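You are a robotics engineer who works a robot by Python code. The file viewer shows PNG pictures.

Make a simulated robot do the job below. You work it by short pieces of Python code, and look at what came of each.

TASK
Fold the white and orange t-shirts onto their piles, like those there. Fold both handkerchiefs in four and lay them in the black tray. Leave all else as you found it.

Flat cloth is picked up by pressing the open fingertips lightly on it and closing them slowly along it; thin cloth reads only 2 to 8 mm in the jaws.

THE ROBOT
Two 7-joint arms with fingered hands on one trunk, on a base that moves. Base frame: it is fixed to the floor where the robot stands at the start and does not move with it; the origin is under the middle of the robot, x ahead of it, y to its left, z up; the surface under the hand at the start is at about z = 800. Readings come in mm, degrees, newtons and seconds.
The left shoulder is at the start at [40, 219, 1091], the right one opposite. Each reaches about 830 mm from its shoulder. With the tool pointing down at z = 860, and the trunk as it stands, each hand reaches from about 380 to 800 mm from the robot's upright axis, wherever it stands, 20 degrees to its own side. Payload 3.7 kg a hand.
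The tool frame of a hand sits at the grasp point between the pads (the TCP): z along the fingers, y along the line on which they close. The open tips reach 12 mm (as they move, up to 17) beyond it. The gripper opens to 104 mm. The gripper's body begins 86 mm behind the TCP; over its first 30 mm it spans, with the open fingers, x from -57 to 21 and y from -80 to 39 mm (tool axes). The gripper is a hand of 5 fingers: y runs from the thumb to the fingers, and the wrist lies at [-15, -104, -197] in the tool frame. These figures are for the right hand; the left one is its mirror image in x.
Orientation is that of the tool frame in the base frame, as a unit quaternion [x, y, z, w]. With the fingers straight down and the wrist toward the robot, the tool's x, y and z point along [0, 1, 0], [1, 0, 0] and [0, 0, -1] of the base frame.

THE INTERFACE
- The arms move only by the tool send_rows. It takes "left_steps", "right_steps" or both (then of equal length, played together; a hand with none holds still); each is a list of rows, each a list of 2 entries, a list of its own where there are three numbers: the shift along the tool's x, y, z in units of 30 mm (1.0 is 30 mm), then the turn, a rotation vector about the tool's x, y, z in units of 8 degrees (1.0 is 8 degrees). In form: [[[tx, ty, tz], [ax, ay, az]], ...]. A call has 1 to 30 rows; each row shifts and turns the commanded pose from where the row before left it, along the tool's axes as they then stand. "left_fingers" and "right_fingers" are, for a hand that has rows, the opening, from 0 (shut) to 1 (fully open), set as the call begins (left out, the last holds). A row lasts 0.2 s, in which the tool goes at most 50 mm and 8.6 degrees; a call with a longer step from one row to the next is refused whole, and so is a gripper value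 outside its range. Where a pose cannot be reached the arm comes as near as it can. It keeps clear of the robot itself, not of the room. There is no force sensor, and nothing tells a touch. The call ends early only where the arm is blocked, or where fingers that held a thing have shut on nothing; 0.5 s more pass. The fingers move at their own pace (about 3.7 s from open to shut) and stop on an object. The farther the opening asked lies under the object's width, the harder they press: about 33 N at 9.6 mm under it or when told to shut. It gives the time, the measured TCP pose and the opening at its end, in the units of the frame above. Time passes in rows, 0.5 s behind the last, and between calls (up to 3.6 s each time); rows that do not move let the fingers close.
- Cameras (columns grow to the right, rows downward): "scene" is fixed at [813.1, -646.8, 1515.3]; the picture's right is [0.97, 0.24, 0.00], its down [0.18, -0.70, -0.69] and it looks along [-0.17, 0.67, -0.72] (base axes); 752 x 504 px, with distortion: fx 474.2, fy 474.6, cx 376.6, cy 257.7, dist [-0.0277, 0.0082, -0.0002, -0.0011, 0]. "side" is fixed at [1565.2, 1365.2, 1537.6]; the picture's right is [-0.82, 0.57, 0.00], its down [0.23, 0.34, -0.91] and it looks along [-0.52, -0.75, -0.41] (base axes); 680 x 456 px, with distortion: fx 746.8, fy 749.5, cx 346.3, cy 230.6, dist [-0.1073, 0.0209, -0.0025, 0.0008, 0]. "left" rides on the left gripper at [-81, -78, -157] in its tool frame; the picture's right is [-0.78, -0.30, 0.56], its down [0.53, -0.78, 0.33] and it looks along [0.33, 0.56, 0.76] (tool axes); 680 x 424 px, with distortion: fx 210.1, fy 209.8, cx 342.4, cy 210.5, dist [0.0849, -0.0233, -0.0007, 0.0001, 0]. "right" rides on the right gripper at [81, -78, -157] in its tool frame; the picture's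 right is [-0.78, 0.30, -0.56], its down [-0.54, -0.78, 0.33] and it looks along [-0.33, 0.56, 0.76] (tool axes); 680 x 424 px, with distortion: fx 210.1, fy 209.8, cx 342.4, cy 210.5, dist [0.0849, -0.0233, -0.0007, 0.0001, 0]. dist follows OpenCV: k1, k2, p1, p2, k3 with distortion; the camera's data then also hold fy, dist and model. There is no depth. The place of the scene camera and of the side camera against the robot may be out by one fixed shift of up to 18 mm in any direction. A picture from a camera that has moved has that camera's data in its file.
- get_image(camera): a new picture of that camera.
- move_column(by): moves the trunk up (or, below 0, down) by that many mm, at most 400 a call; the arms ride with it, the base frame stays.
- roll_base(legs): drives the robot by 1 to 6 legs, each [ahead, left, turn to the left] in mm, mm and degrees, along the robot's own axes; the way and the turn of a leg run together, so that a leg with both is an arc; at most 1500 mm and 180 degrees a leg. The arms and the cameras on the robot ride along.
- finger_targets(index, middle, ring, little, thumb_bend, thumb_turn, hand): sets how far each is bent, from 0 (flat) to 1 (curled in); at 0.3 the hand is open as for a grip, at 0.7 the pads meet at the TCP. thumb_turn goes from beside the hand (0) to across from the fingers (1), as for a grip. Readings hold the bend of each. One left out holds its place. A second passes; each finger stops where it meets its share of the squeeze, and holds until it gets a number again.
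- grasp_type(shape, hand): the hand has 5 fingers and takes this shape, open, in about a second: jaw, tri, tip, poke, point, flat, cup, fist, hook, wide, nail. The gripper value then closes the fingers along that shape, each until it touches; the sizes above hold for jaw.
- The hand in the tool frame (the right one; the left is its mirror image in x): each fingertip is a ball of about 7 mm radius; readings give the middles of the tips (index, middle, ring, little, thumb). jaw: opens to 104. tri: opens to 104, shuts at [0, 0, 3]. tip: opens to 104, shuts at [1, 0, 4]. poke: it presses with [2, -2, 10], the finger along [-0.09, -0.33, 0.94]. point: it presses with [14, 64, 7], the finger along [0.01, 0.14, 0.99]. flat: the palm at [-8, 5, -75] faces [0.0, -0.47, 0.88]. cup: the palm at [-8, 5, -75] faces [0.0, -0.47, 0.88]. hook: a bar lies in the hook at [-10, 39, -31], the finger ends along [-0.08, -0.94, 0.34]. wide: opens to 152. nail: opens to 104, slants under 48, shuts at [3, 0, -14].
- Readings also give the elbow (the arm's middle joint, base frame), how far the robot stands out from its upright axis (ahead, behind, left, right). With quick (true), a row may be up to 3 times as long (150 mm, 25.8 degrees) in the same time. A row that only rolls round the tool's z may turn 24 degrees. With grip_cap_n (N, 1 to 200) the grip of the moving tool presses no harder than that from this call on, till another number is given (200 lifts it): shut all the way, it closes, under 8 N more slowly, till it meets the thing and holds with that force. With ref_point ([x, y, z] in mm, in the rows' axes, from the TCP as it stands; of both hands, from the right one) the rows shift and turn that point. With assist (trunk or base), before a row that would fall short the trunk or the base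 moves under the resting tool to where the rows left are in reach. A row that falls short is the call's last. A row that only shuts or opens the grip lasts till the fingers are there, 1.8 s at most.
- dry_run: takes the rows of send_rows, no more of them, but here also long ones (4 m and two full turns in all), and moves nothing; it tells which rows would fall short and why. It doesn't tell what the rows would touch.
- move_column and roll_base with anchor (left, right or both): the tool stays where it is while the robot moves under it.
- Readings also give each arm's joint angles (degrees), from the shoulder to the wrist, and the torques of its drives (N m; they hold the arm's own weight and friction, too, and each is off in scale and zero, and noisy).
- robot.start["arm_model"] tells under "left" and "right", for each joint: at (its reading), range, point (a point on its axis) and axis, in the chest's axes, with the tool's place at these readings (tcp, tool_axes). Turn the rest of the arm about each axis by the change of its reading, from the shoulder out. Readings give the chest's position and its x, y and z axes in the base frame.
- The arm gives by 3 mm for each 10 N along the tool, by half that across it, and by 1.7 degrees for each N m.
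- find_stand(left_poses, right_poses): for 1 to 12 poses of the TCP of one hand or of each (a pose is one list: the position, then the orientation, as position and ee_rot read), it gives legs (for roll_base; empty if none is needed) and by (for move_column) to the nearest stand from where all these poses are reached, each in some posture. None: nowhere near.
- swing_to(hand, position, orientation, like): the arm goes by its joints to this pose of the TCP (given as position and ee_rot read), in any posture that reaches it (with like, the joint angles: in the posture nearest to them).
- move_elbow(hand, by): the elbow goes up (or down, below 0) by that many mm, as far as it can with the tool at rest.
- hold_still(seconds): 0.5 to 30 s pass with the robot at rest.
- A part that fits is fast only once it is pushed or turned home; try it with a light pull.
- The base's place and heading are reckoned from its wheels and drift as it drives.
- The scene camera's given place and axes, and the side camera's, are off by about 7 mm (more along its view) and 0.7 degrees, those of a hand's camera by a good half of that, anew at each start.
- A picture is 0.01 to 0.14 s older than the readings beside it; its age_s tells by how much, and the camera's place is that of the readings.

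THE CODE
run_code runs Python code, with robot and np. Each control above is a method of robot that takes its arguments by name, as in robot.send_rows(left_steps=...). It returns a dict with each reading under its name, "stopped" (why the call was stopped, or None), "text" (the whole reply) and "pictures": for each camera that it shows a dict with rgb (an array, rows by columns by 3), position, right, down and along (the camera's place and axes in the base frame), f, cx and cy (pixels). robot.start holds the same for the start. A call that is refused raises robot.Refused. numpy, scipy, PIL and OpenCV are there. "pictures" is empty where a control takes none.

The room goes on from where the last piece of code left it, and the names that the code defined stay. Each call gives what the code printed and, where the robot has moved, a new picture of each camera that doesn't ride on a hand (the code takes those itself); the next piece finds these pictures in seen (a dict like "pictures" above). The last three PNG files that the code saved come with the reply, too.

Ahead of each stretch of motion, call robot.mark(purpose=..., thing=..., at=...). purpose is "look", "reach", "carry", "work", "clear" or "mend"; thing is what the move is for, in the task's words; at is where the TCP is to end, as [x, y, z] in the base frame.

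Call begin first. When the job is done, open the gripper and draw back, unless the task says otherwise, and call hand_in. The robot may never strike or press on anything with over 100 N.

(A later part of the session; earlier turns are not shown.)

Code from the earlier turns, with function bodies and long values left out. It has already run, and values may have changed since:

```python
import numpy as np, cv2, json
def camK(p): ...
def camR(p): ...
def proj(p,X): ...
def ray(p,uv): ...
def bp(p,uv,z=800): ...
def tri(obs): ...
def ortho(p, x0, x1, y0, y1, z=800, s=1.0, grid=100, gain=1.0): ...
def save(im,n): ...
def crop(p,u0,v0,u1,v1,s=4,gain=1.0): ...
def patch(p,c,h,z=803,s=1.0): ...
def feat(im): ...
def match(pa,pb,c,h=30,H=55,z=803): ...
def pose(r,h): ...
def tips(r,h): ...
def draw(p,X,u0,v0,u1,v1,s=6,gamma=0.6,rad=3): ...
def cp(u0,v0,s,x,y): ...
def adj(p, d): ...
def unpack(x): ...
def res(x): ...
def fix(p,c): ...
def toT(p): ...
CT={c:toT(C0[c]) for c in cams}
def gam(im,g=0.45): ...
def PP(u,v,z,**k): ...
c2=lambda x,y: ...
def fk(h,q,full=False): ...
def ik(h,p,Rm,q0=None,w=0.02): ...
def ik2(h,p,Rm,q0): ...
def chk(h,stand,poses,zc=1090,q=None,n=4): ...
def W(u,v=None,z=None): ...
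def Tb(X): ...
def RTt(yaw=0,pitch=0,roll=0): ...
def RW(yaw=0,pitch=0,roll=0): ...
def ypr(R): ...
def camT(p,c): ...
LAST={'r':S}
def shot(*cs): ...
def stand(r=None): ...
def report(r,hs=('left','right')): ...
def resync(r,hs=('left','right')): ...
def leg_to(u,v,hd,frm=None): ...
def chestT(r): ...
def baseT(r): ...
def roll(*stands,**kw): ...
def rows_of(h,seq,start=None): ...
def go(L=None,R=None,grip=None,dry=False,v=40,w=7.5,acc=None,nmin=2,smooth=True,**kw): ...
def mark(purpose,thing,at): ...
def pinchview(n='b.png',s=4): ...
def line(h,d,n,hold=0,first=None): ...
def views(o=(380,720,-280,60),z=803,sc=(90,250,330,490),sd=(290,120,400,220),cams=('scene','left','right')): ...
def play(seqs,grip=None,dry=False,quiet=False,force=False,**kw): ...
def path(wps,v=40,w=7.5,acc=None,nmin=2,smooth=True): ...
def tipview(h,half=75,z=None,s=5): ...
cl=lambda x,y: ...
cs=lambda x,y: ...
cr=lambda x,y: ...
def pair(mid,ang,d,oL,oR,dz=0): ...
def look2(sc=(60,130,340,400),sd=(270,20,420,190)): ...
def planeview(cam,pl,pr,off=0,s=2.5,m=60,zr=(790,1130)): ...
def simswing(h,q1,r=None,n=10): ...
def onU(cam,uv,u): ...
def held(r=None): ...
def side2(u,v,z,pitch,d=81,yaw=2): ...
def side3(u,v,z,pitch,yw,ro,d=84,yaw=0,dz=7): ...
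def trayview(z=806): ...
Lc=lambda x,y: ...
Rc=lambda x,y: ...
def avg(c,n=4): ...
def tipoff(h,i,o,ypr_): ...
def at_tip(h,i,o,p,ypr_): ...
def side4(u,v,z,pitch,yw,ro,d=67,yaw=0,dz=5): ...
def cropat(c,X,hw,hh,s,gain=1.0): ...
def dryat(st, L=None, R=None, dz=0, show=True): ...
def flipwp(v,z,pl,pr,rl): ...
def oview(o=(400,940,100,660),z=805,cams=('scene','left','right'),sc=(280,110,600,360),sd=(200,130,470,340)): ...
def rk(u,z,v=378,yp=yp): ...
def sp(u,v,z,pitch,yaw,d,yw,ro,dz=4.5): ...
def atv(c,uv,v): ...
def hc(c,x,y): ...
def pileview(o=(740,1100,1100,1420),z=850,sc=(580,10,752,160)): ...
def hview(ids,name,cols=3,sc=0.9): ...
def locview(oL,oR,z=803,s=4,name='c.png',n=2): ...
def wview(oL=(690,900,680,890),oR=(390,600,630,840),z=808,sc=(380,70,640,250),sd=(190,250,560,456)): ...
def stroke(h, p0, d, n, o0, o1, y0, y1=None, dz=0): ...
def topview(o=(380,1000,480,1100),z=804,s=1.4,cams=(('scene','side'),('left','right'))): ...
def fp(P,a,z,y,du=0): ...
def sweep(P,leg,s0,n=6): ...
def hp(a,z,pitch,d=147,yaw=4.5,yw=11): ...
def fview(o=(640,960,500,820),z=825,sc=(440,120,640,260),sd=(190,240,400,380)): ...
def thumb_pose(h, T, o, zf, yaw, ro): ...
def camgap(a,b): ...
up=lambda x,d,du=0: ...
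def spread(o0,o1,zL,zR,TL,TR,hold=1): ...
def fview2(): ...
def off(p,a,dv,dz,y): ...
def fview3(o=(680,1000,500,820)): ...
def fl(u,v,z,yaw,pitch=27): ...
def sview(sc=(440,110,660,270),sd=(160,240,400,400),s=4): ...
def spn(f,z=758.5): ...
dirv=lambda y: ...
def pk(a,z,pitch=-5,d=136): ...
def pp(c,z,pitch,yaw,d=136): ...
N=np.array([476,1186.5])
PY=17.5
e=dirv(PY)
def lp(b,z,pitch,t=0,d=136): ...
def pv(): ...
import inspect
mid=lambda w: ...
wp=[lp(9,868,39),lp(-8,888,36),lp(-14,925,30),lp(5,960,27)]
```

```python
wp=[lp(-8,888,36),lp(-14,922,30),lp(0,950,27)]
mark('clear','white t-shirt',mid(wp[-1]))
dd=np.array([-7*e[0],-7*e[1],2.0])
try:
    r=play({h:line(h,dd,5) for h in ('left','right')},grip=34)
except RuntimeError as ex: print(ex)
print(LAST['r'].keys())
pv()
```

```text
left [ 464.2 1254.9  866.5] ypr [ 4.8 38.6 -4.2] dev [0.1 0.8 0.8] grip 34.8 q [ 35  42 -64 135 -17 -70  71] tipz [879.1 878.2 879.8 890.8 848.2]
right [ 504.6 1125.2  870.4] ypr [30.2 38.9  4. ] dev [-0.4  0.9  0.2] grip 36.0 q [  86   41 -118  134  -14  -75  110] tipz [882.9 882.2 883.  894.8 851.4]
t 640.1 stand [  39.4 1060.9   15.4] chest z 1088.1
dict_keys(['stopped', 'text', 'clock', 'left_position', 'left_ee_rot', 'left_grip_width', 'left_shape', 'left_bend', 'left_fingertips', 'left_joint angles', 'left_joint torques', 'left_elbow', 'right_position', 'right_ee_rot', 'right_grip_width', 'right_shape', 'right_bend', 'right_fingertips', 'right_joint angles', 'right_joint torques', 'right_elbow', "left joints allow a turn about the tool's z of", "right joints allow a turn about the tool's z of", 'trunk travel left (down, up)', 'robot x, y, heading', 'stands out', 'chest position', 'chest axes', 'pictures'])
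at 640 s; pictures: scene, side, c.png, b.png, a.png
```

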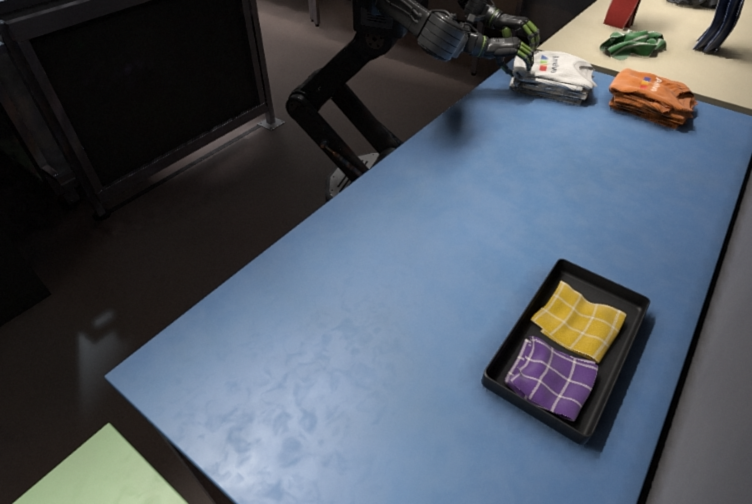

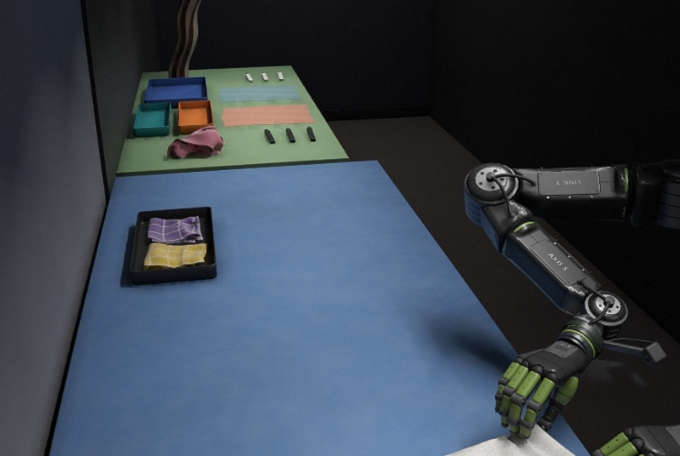

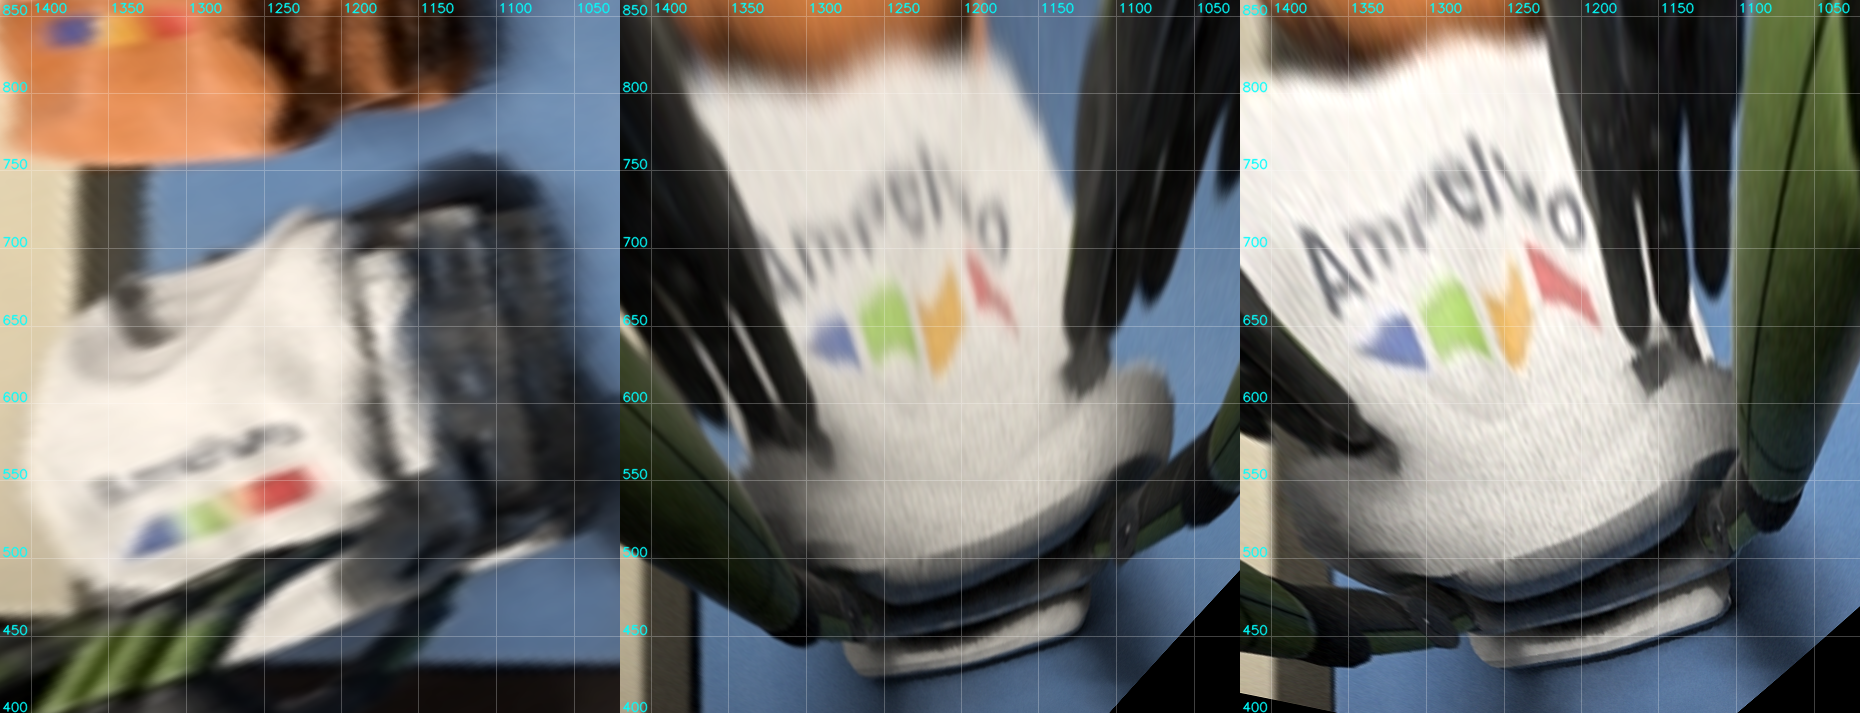

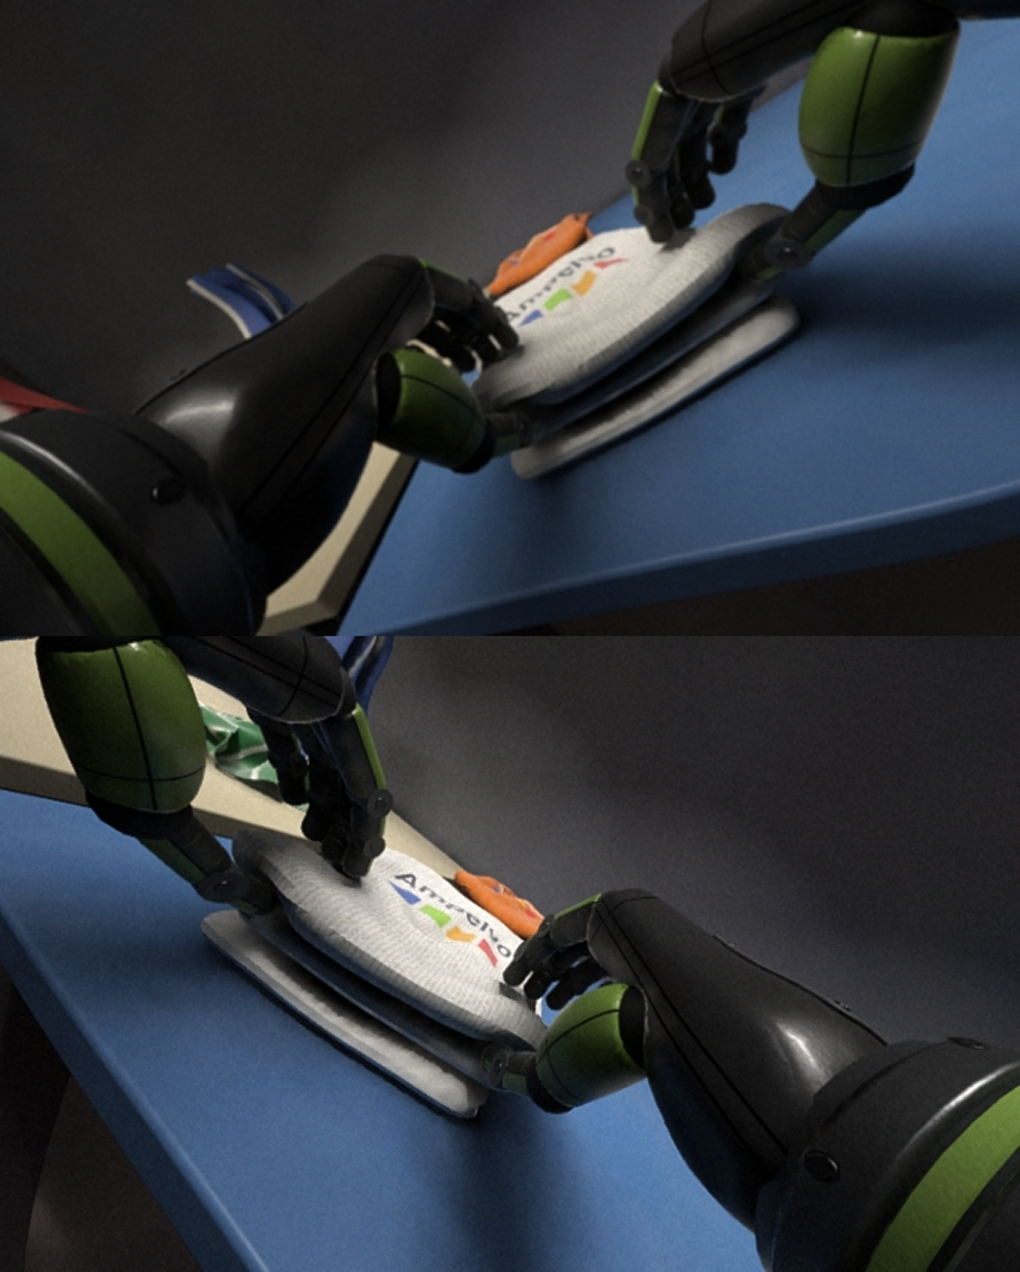

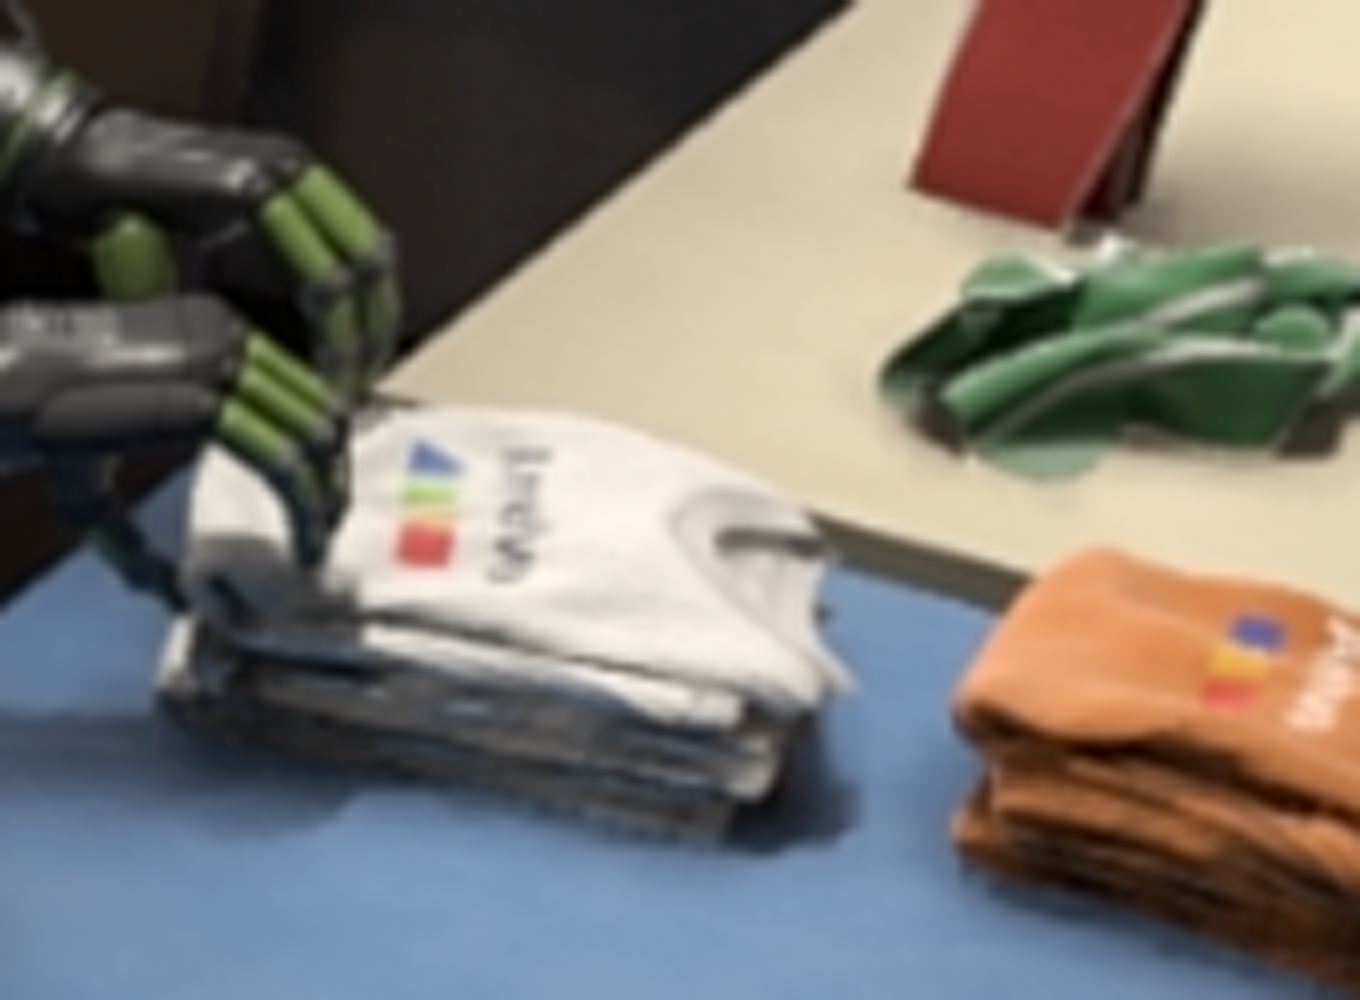

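```python
wp=[lp(-9,884,36),lp(-15,920,30),lp(0,950,27)]
try:
    r=go(L=[w[0] for w in wp],R=[w[1] for w in wp],v=22,grip=48)
except RuntimeError as ex: print(ex)
pv()
```

```text
left [ 455.8 1251.7  948.4] ypr [ 4.6 27.1 -4.2] dev [0.2 0.3 0.6] grip 45.8 q [ 52  36 -54 140  17 -91  62] tipz [959.6 957.6 960.9 972.2 931.8]
right [ 495.5 1123.2  952.8] ypr [30.6 27.   3.8] dev [-0.9  1.5  0.5] grip 48.4 q [ 105   43 -108  138   25  -70   99] tipz [963.9 963.7 964.2 975.6 936.4]
t 642.6 stand [  39.4 1060.9   15.4] chest z 1088.9
at 643 s; pictures: scene, side, c.png, b.png, a.png
```

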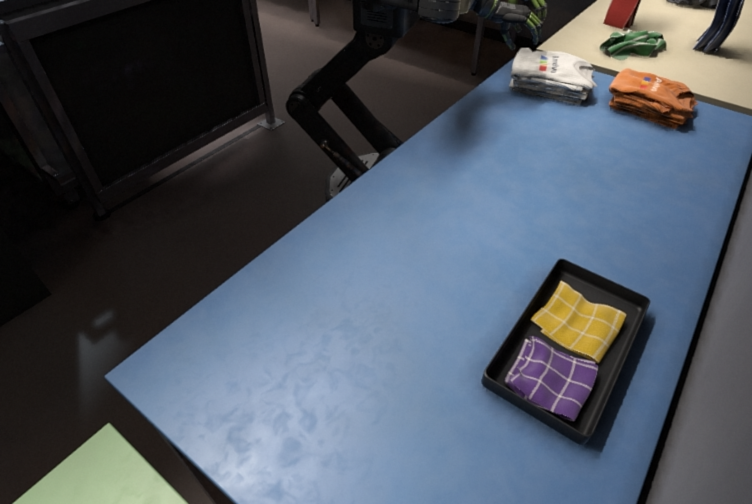

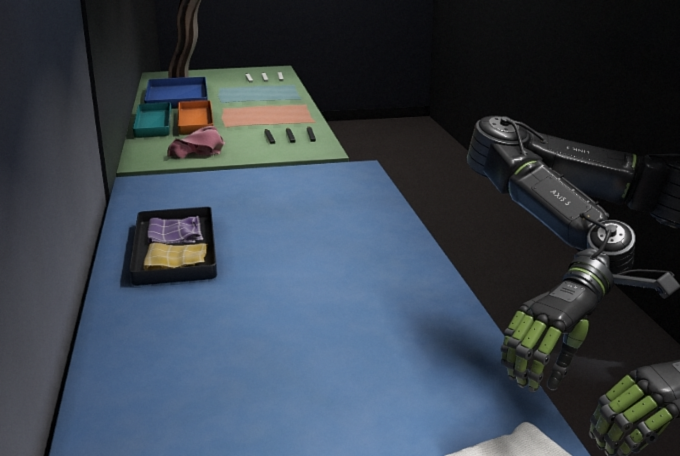

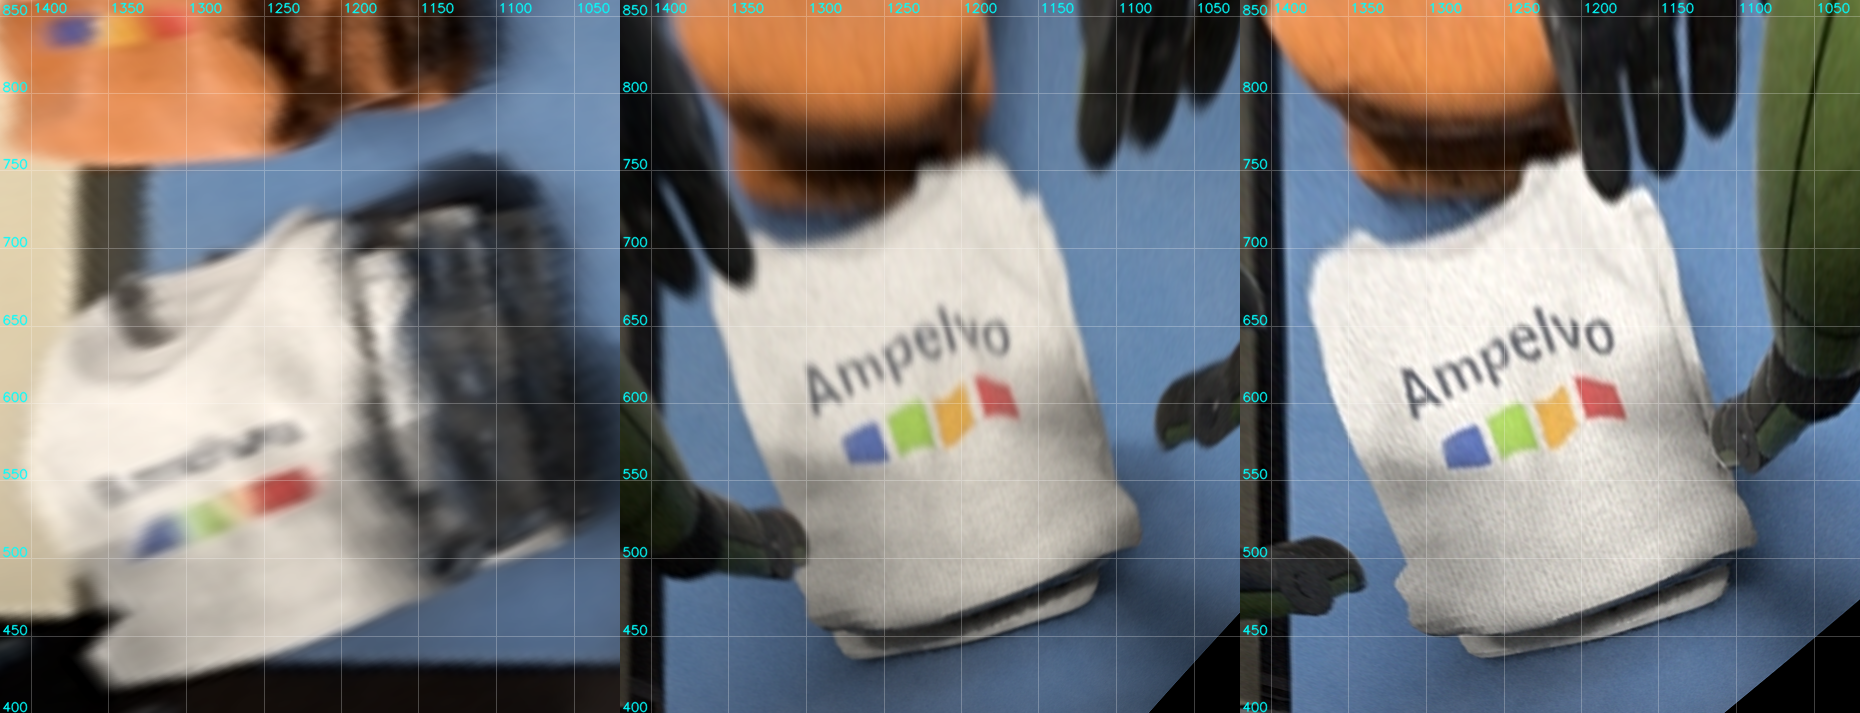

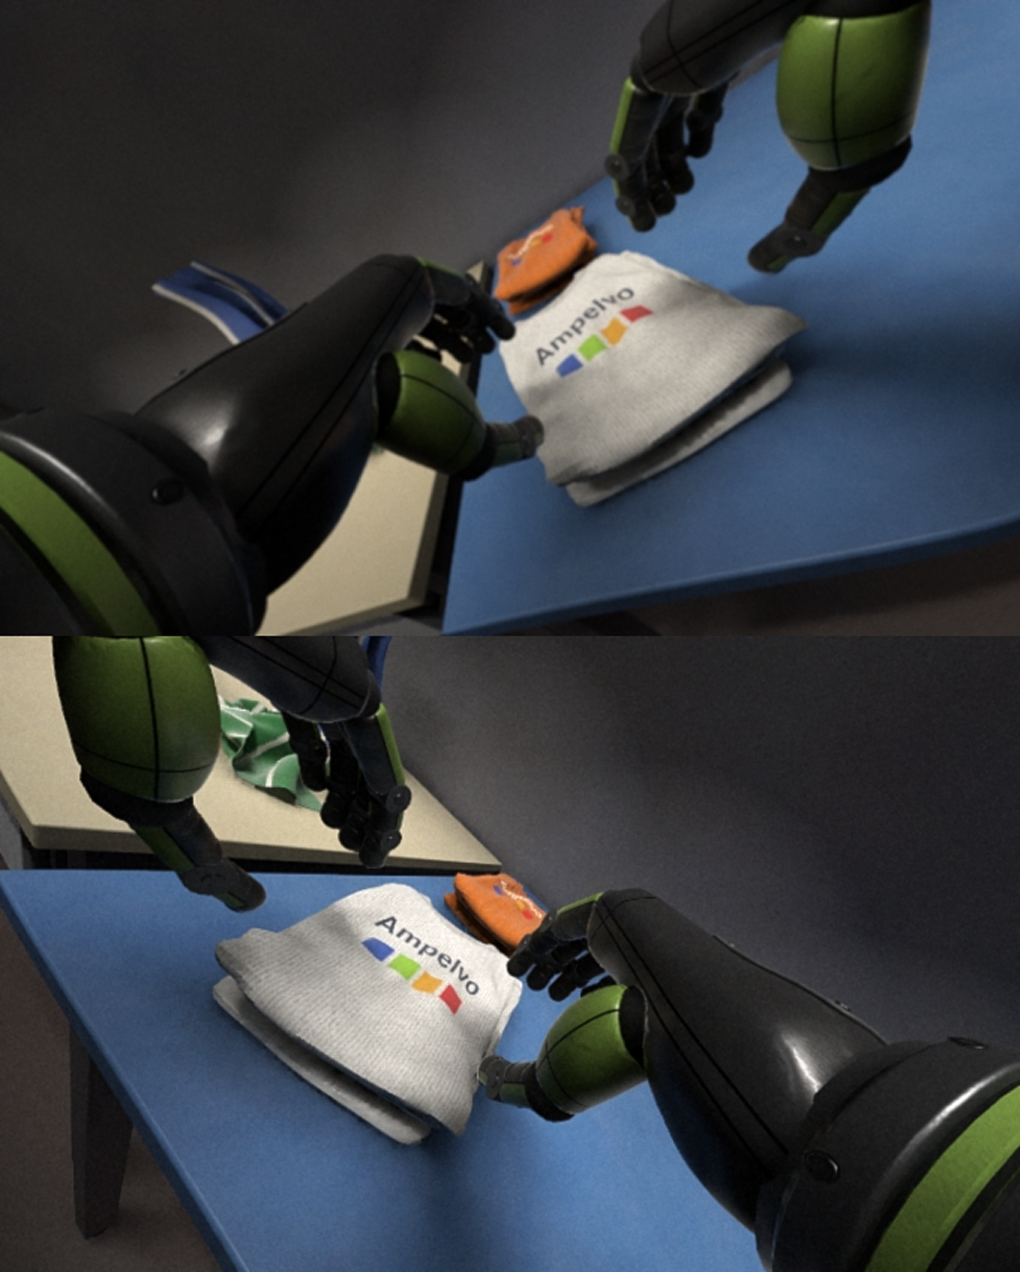

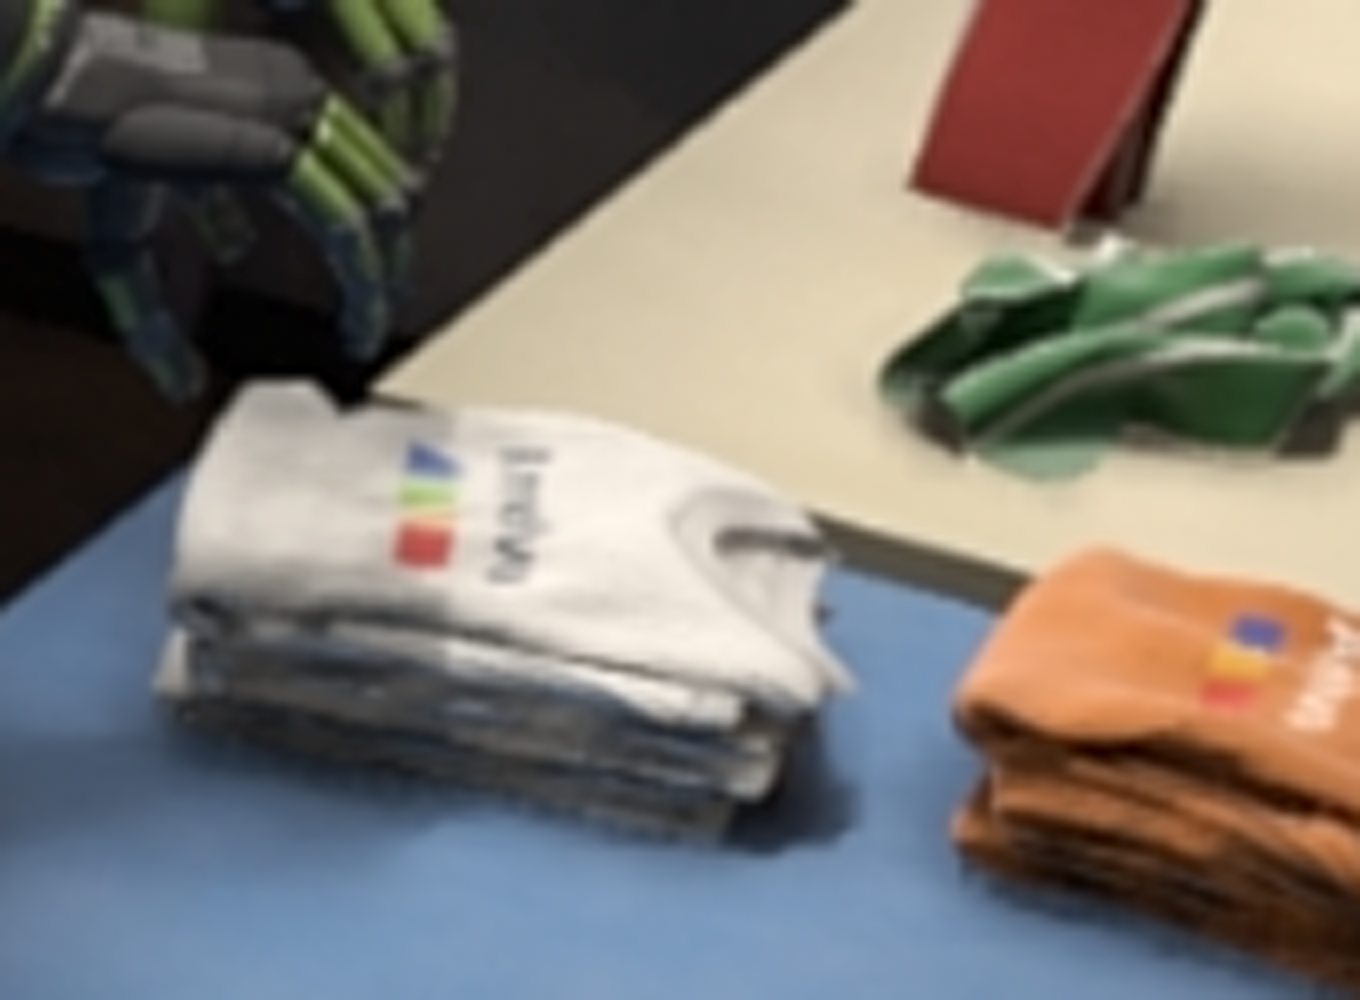

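```python
for c in ('left','right'): avg(c,2)
o=(430,780,1070,1380)
def cen(im,mask):
    ys,xs=np.nonzero(mask); return np.array([xs.mean(),ys.mean()])
def colpts(c,box):
    im=CT[c]['rgb'].astype(float); x0,y0,x1,y1=box
    s=im[y0:y1,x0:x1]; R_,G_,B_=s[...,0],s[...,1],s[...,2]
    out={}
    out['green']=cen(s,(G_-R_>12)&(G_-B_>35))+[x0,y0]
    out['red']=cen(s,(R_-G_>55)&(abs(G_-B_)<18))+[x0,y0]
    return out
a=colpts('left',(365,195,440,255)); b=colpts('right',(235,195,315,260)); s=colpts('scene',(535,52,552,74))
print(a,b,s)
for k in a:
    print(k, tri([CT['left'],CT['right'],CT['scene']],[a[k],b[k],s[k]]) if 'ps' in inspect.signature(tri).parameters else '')
save(np.hstack([ortho(CT[c],*o,z=862,s=2,grid=50) for c in ('scene','left','right')]),'c.png')
```

```text
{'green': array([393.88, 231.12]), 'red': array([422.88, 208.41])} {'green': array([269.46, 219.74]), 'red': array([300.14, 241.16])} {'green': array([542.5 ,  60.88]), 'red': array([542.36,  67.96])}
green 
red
at 643 s; pictures: c.png
```

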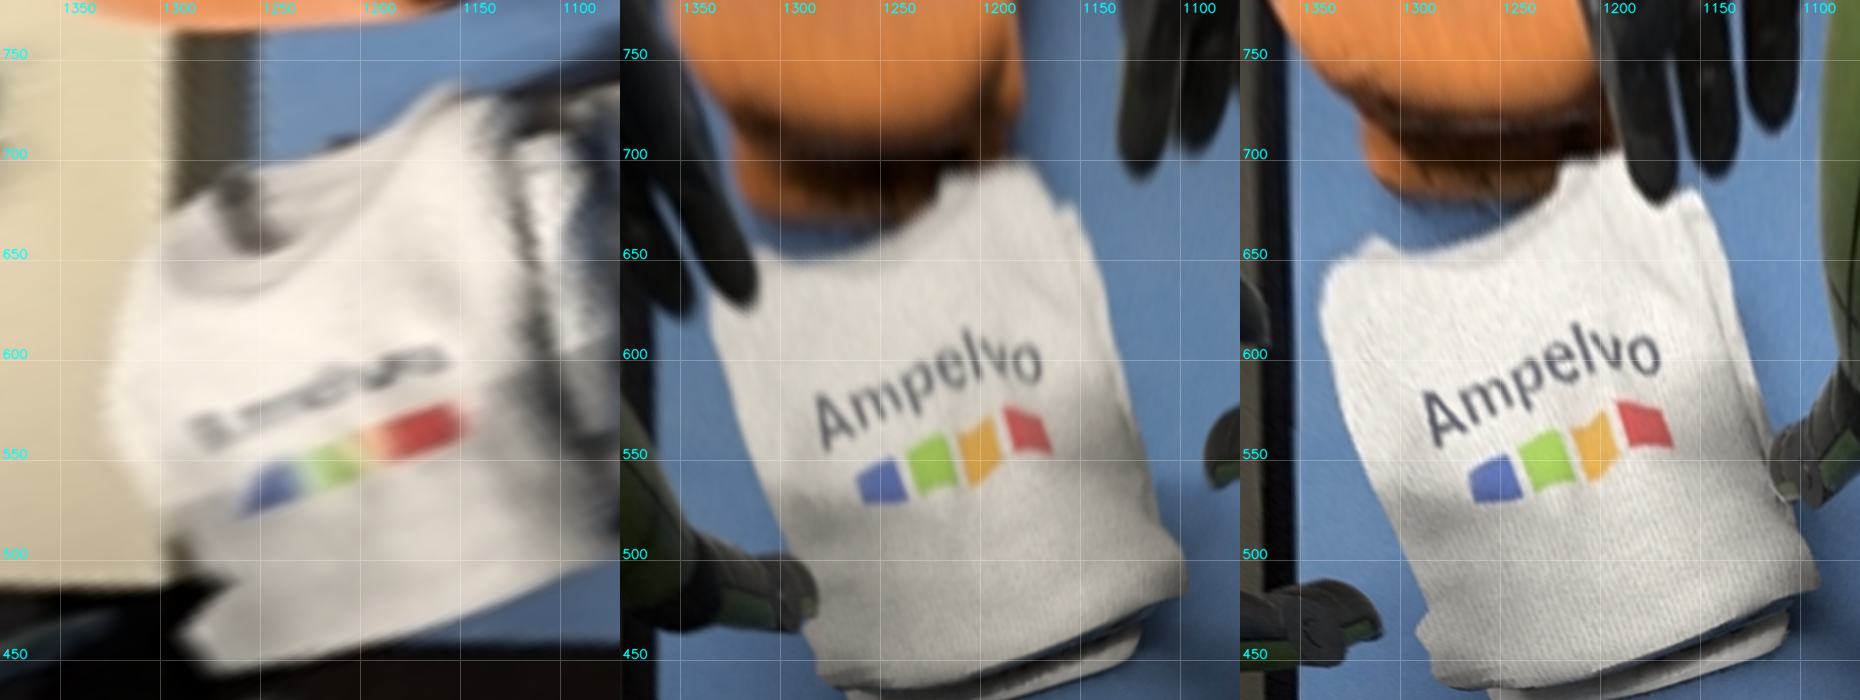

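```python
c_=N+58*e
wp=[fl(*(N+40*e),880,PY),fl(*c_,835,PY),fl(*c_,800,PY)]
print([camgap(*w) for w in wp])
d=go(L=[w[0] for w in wp],R=[w[1] for w in wp],v=25,dry=True)
if 'every row is in reach' in d['text']:
    mark('work','white t-shirt',mid(fl(*c_,790,PY)))
    for h in ('left','right'):
        r=robot.grasp_type(shape='flat',hand=h)
    LAST['r']=r; resync(r)
    report(r,('left','right'))
    r=go(L=[w[0] for w in wp],R=[w[1] for w in wp],v=25)
    print(Tb(np.array(r['left_elbow'])),Tb(np.array(r['right_elbow'])))
    pv()
```

```text
[np.float64(57.2), np.float64(57.2), np.float64(57.2)]
9 rows: every row is in reach
left [ 455.9 1252.8  948.4] ypr [ 4.6 27.1 -4.2] dev [0. 0. 0.] grip 0.0 q [ 52  37 -53 140  17 -91  62] tipz [1011.7 1013.7 1011.9 1007.7 1019.2]
right [ 495.4 1123.2  952.9] ypr [30.6 27.   3.8] dev [0. 0. 0.] grip 0.0 q [ 105   43 -108  138   25  -70   99] tipz [1016.7 1015.1 1009.1 1010.6 1021.2]
t 644.4 stand [  39.4 1060.9   15.4] chest z 1088.9
left [ 512.1 1263.   797.5] ypr [-0.5 26.9 -0. ] dev [-0.6 -0.1  0. ] grip 0.0 q [ 38  37 -63 118  -2 -62  61] tipz [861.2 863.2 862.9 861.4 865.7]
right [ 549.7 1144.9  802.6] ypr [35.1 26.9  0.4] dev [-0.2  0.1  0.1] grip 0.0 q [  84   37 -116  117   -1  -58  103] tipz [866.9 868.4 868.2 868.5 870.9]
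t 647.0 stand [  39.4 1060.9   15.4] chest z 1090.4
[ 138.54 1499.38  889.1 ] [ 437.92  761.68 1055.8 ]
at 647 s; pictures: scene, side, c.png, b.png, a.png
```

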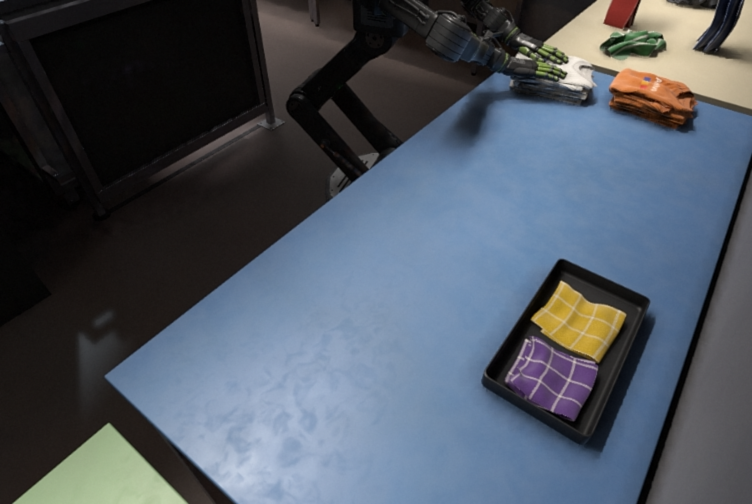

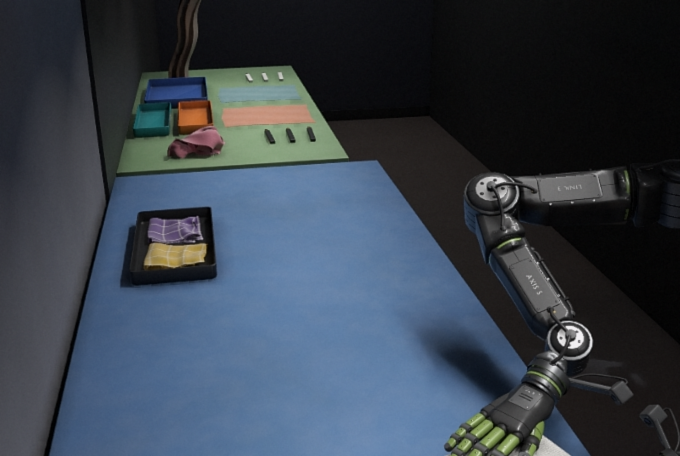

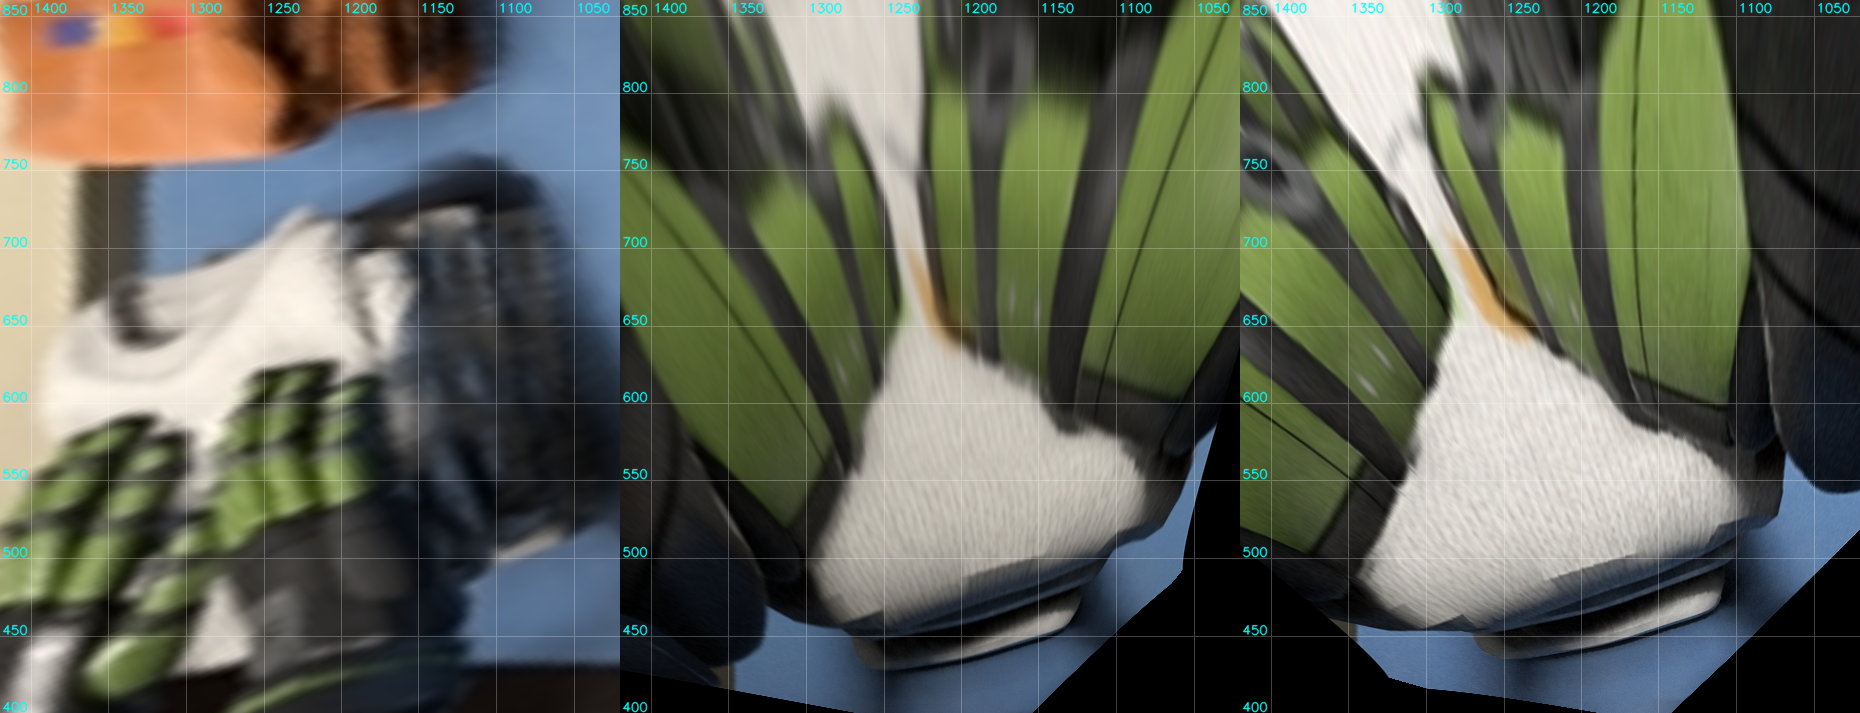

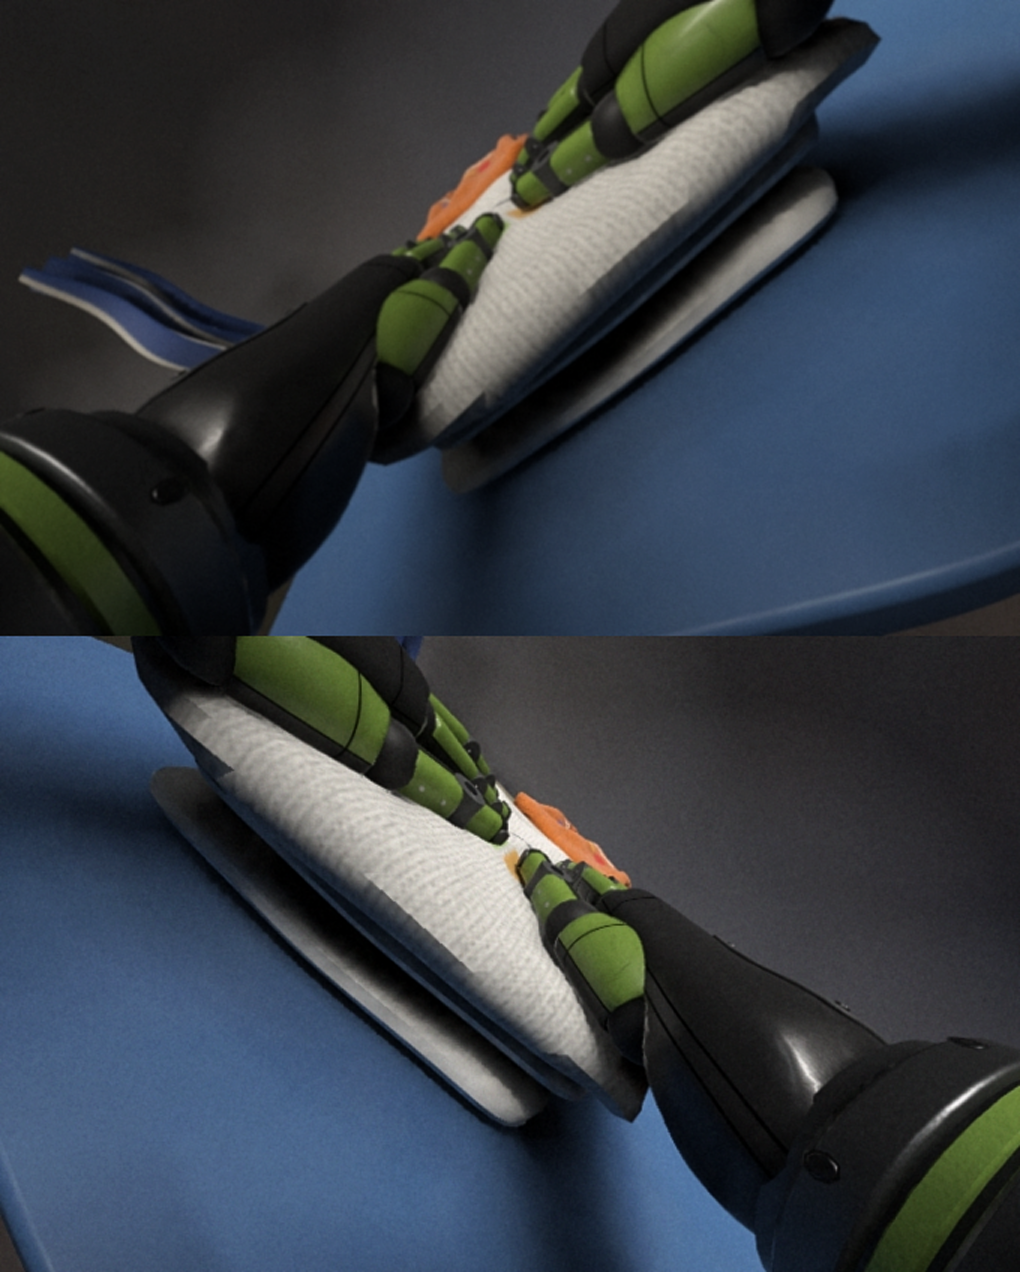

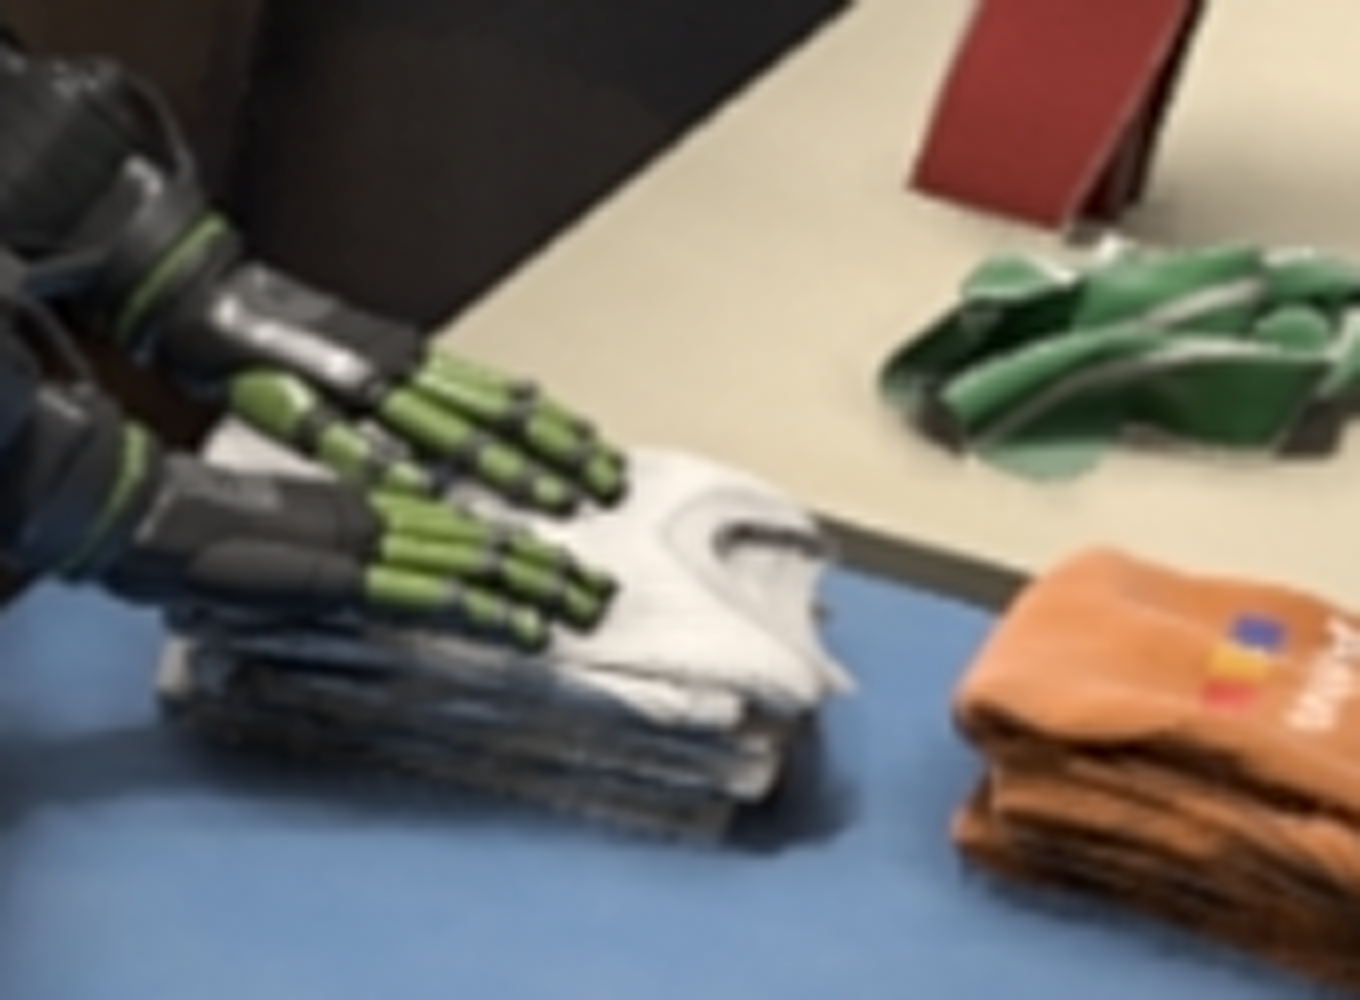

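```python
r=play({h:line(h,(0,0,-14),3,hold=2) for h in ('left','right')})
```

```text
left [ 512.1 1263.   788.7] ypr [-0.4 27.4 -0.1] dev [-0.6 -0.1  5.2] grip 0.0 q [ 37  37 -63 117  -4 -60  62] tipz [862.1 856.1 854.2 851.5 857.8]
right [ 550.1 1145.1  793.2] ypr [34.9 27.5  0.3] dev [0.1 0.3 4.7] grip 0.0 q [  82   36 -116  115   -4  -58  104] tipz [860.4 860.4 859.7 859.7 861.8]
t 648.9 stand [  39.4 1060.9   15.4] chest z 1090.1
at 649 s; pictures: scene, side
```

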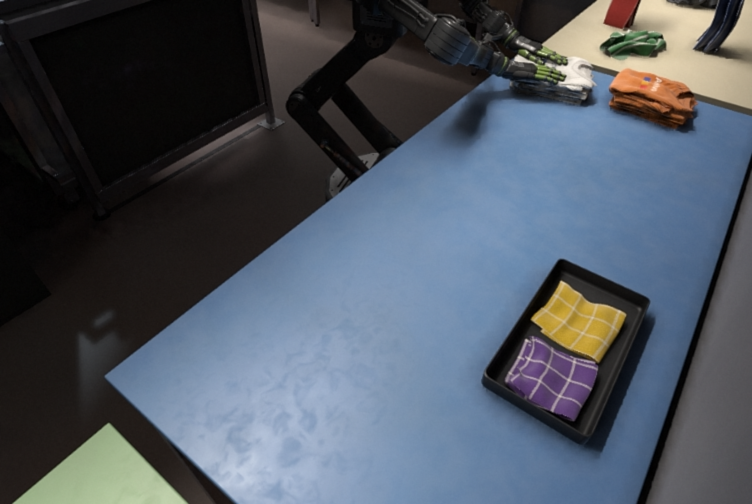

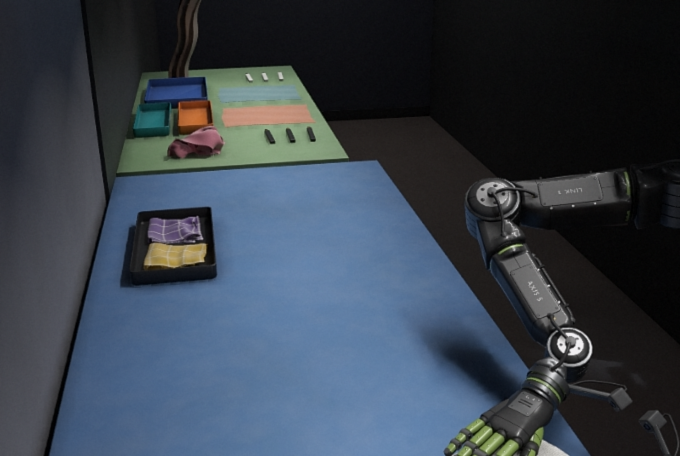

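```python
wp=[fl(*c_,825,PY),fl(*c_,900,PY),fl(*(N+45*e),1000,PY)]
mark('clear','white t-shirt',mid(wp[-1]))
r=go(L=[w[0] for w in wp],R=[w[1] for w in wp],v=35)
pv()
```

```text
left [ 499.6 1258.8  996.8] ypr [-0.3 26.7 -0.2] dev [-0.6 -0.4 -0.7] grip 0.0 q [ 62  34 -51 130  28 -89  54] tipz [1061.7 1061.5 1061.2 1059.3 1063.9]
right [ 537.8 1140.3 1001.4] ypr [35.1 26.9  0.3] dev [ 0.2 -0.6 -1.1] grip 0.0 q [ 114   41 -108  127   37  -60   89] tipz [1067.3 1058.7 1067.  1067.5 1069.3]
t 651.5 stand [  39.4 1060.9   15.4] chest z 1090.6
at 651 s; pictures: scene, side, c.png, b.png, a.png
```

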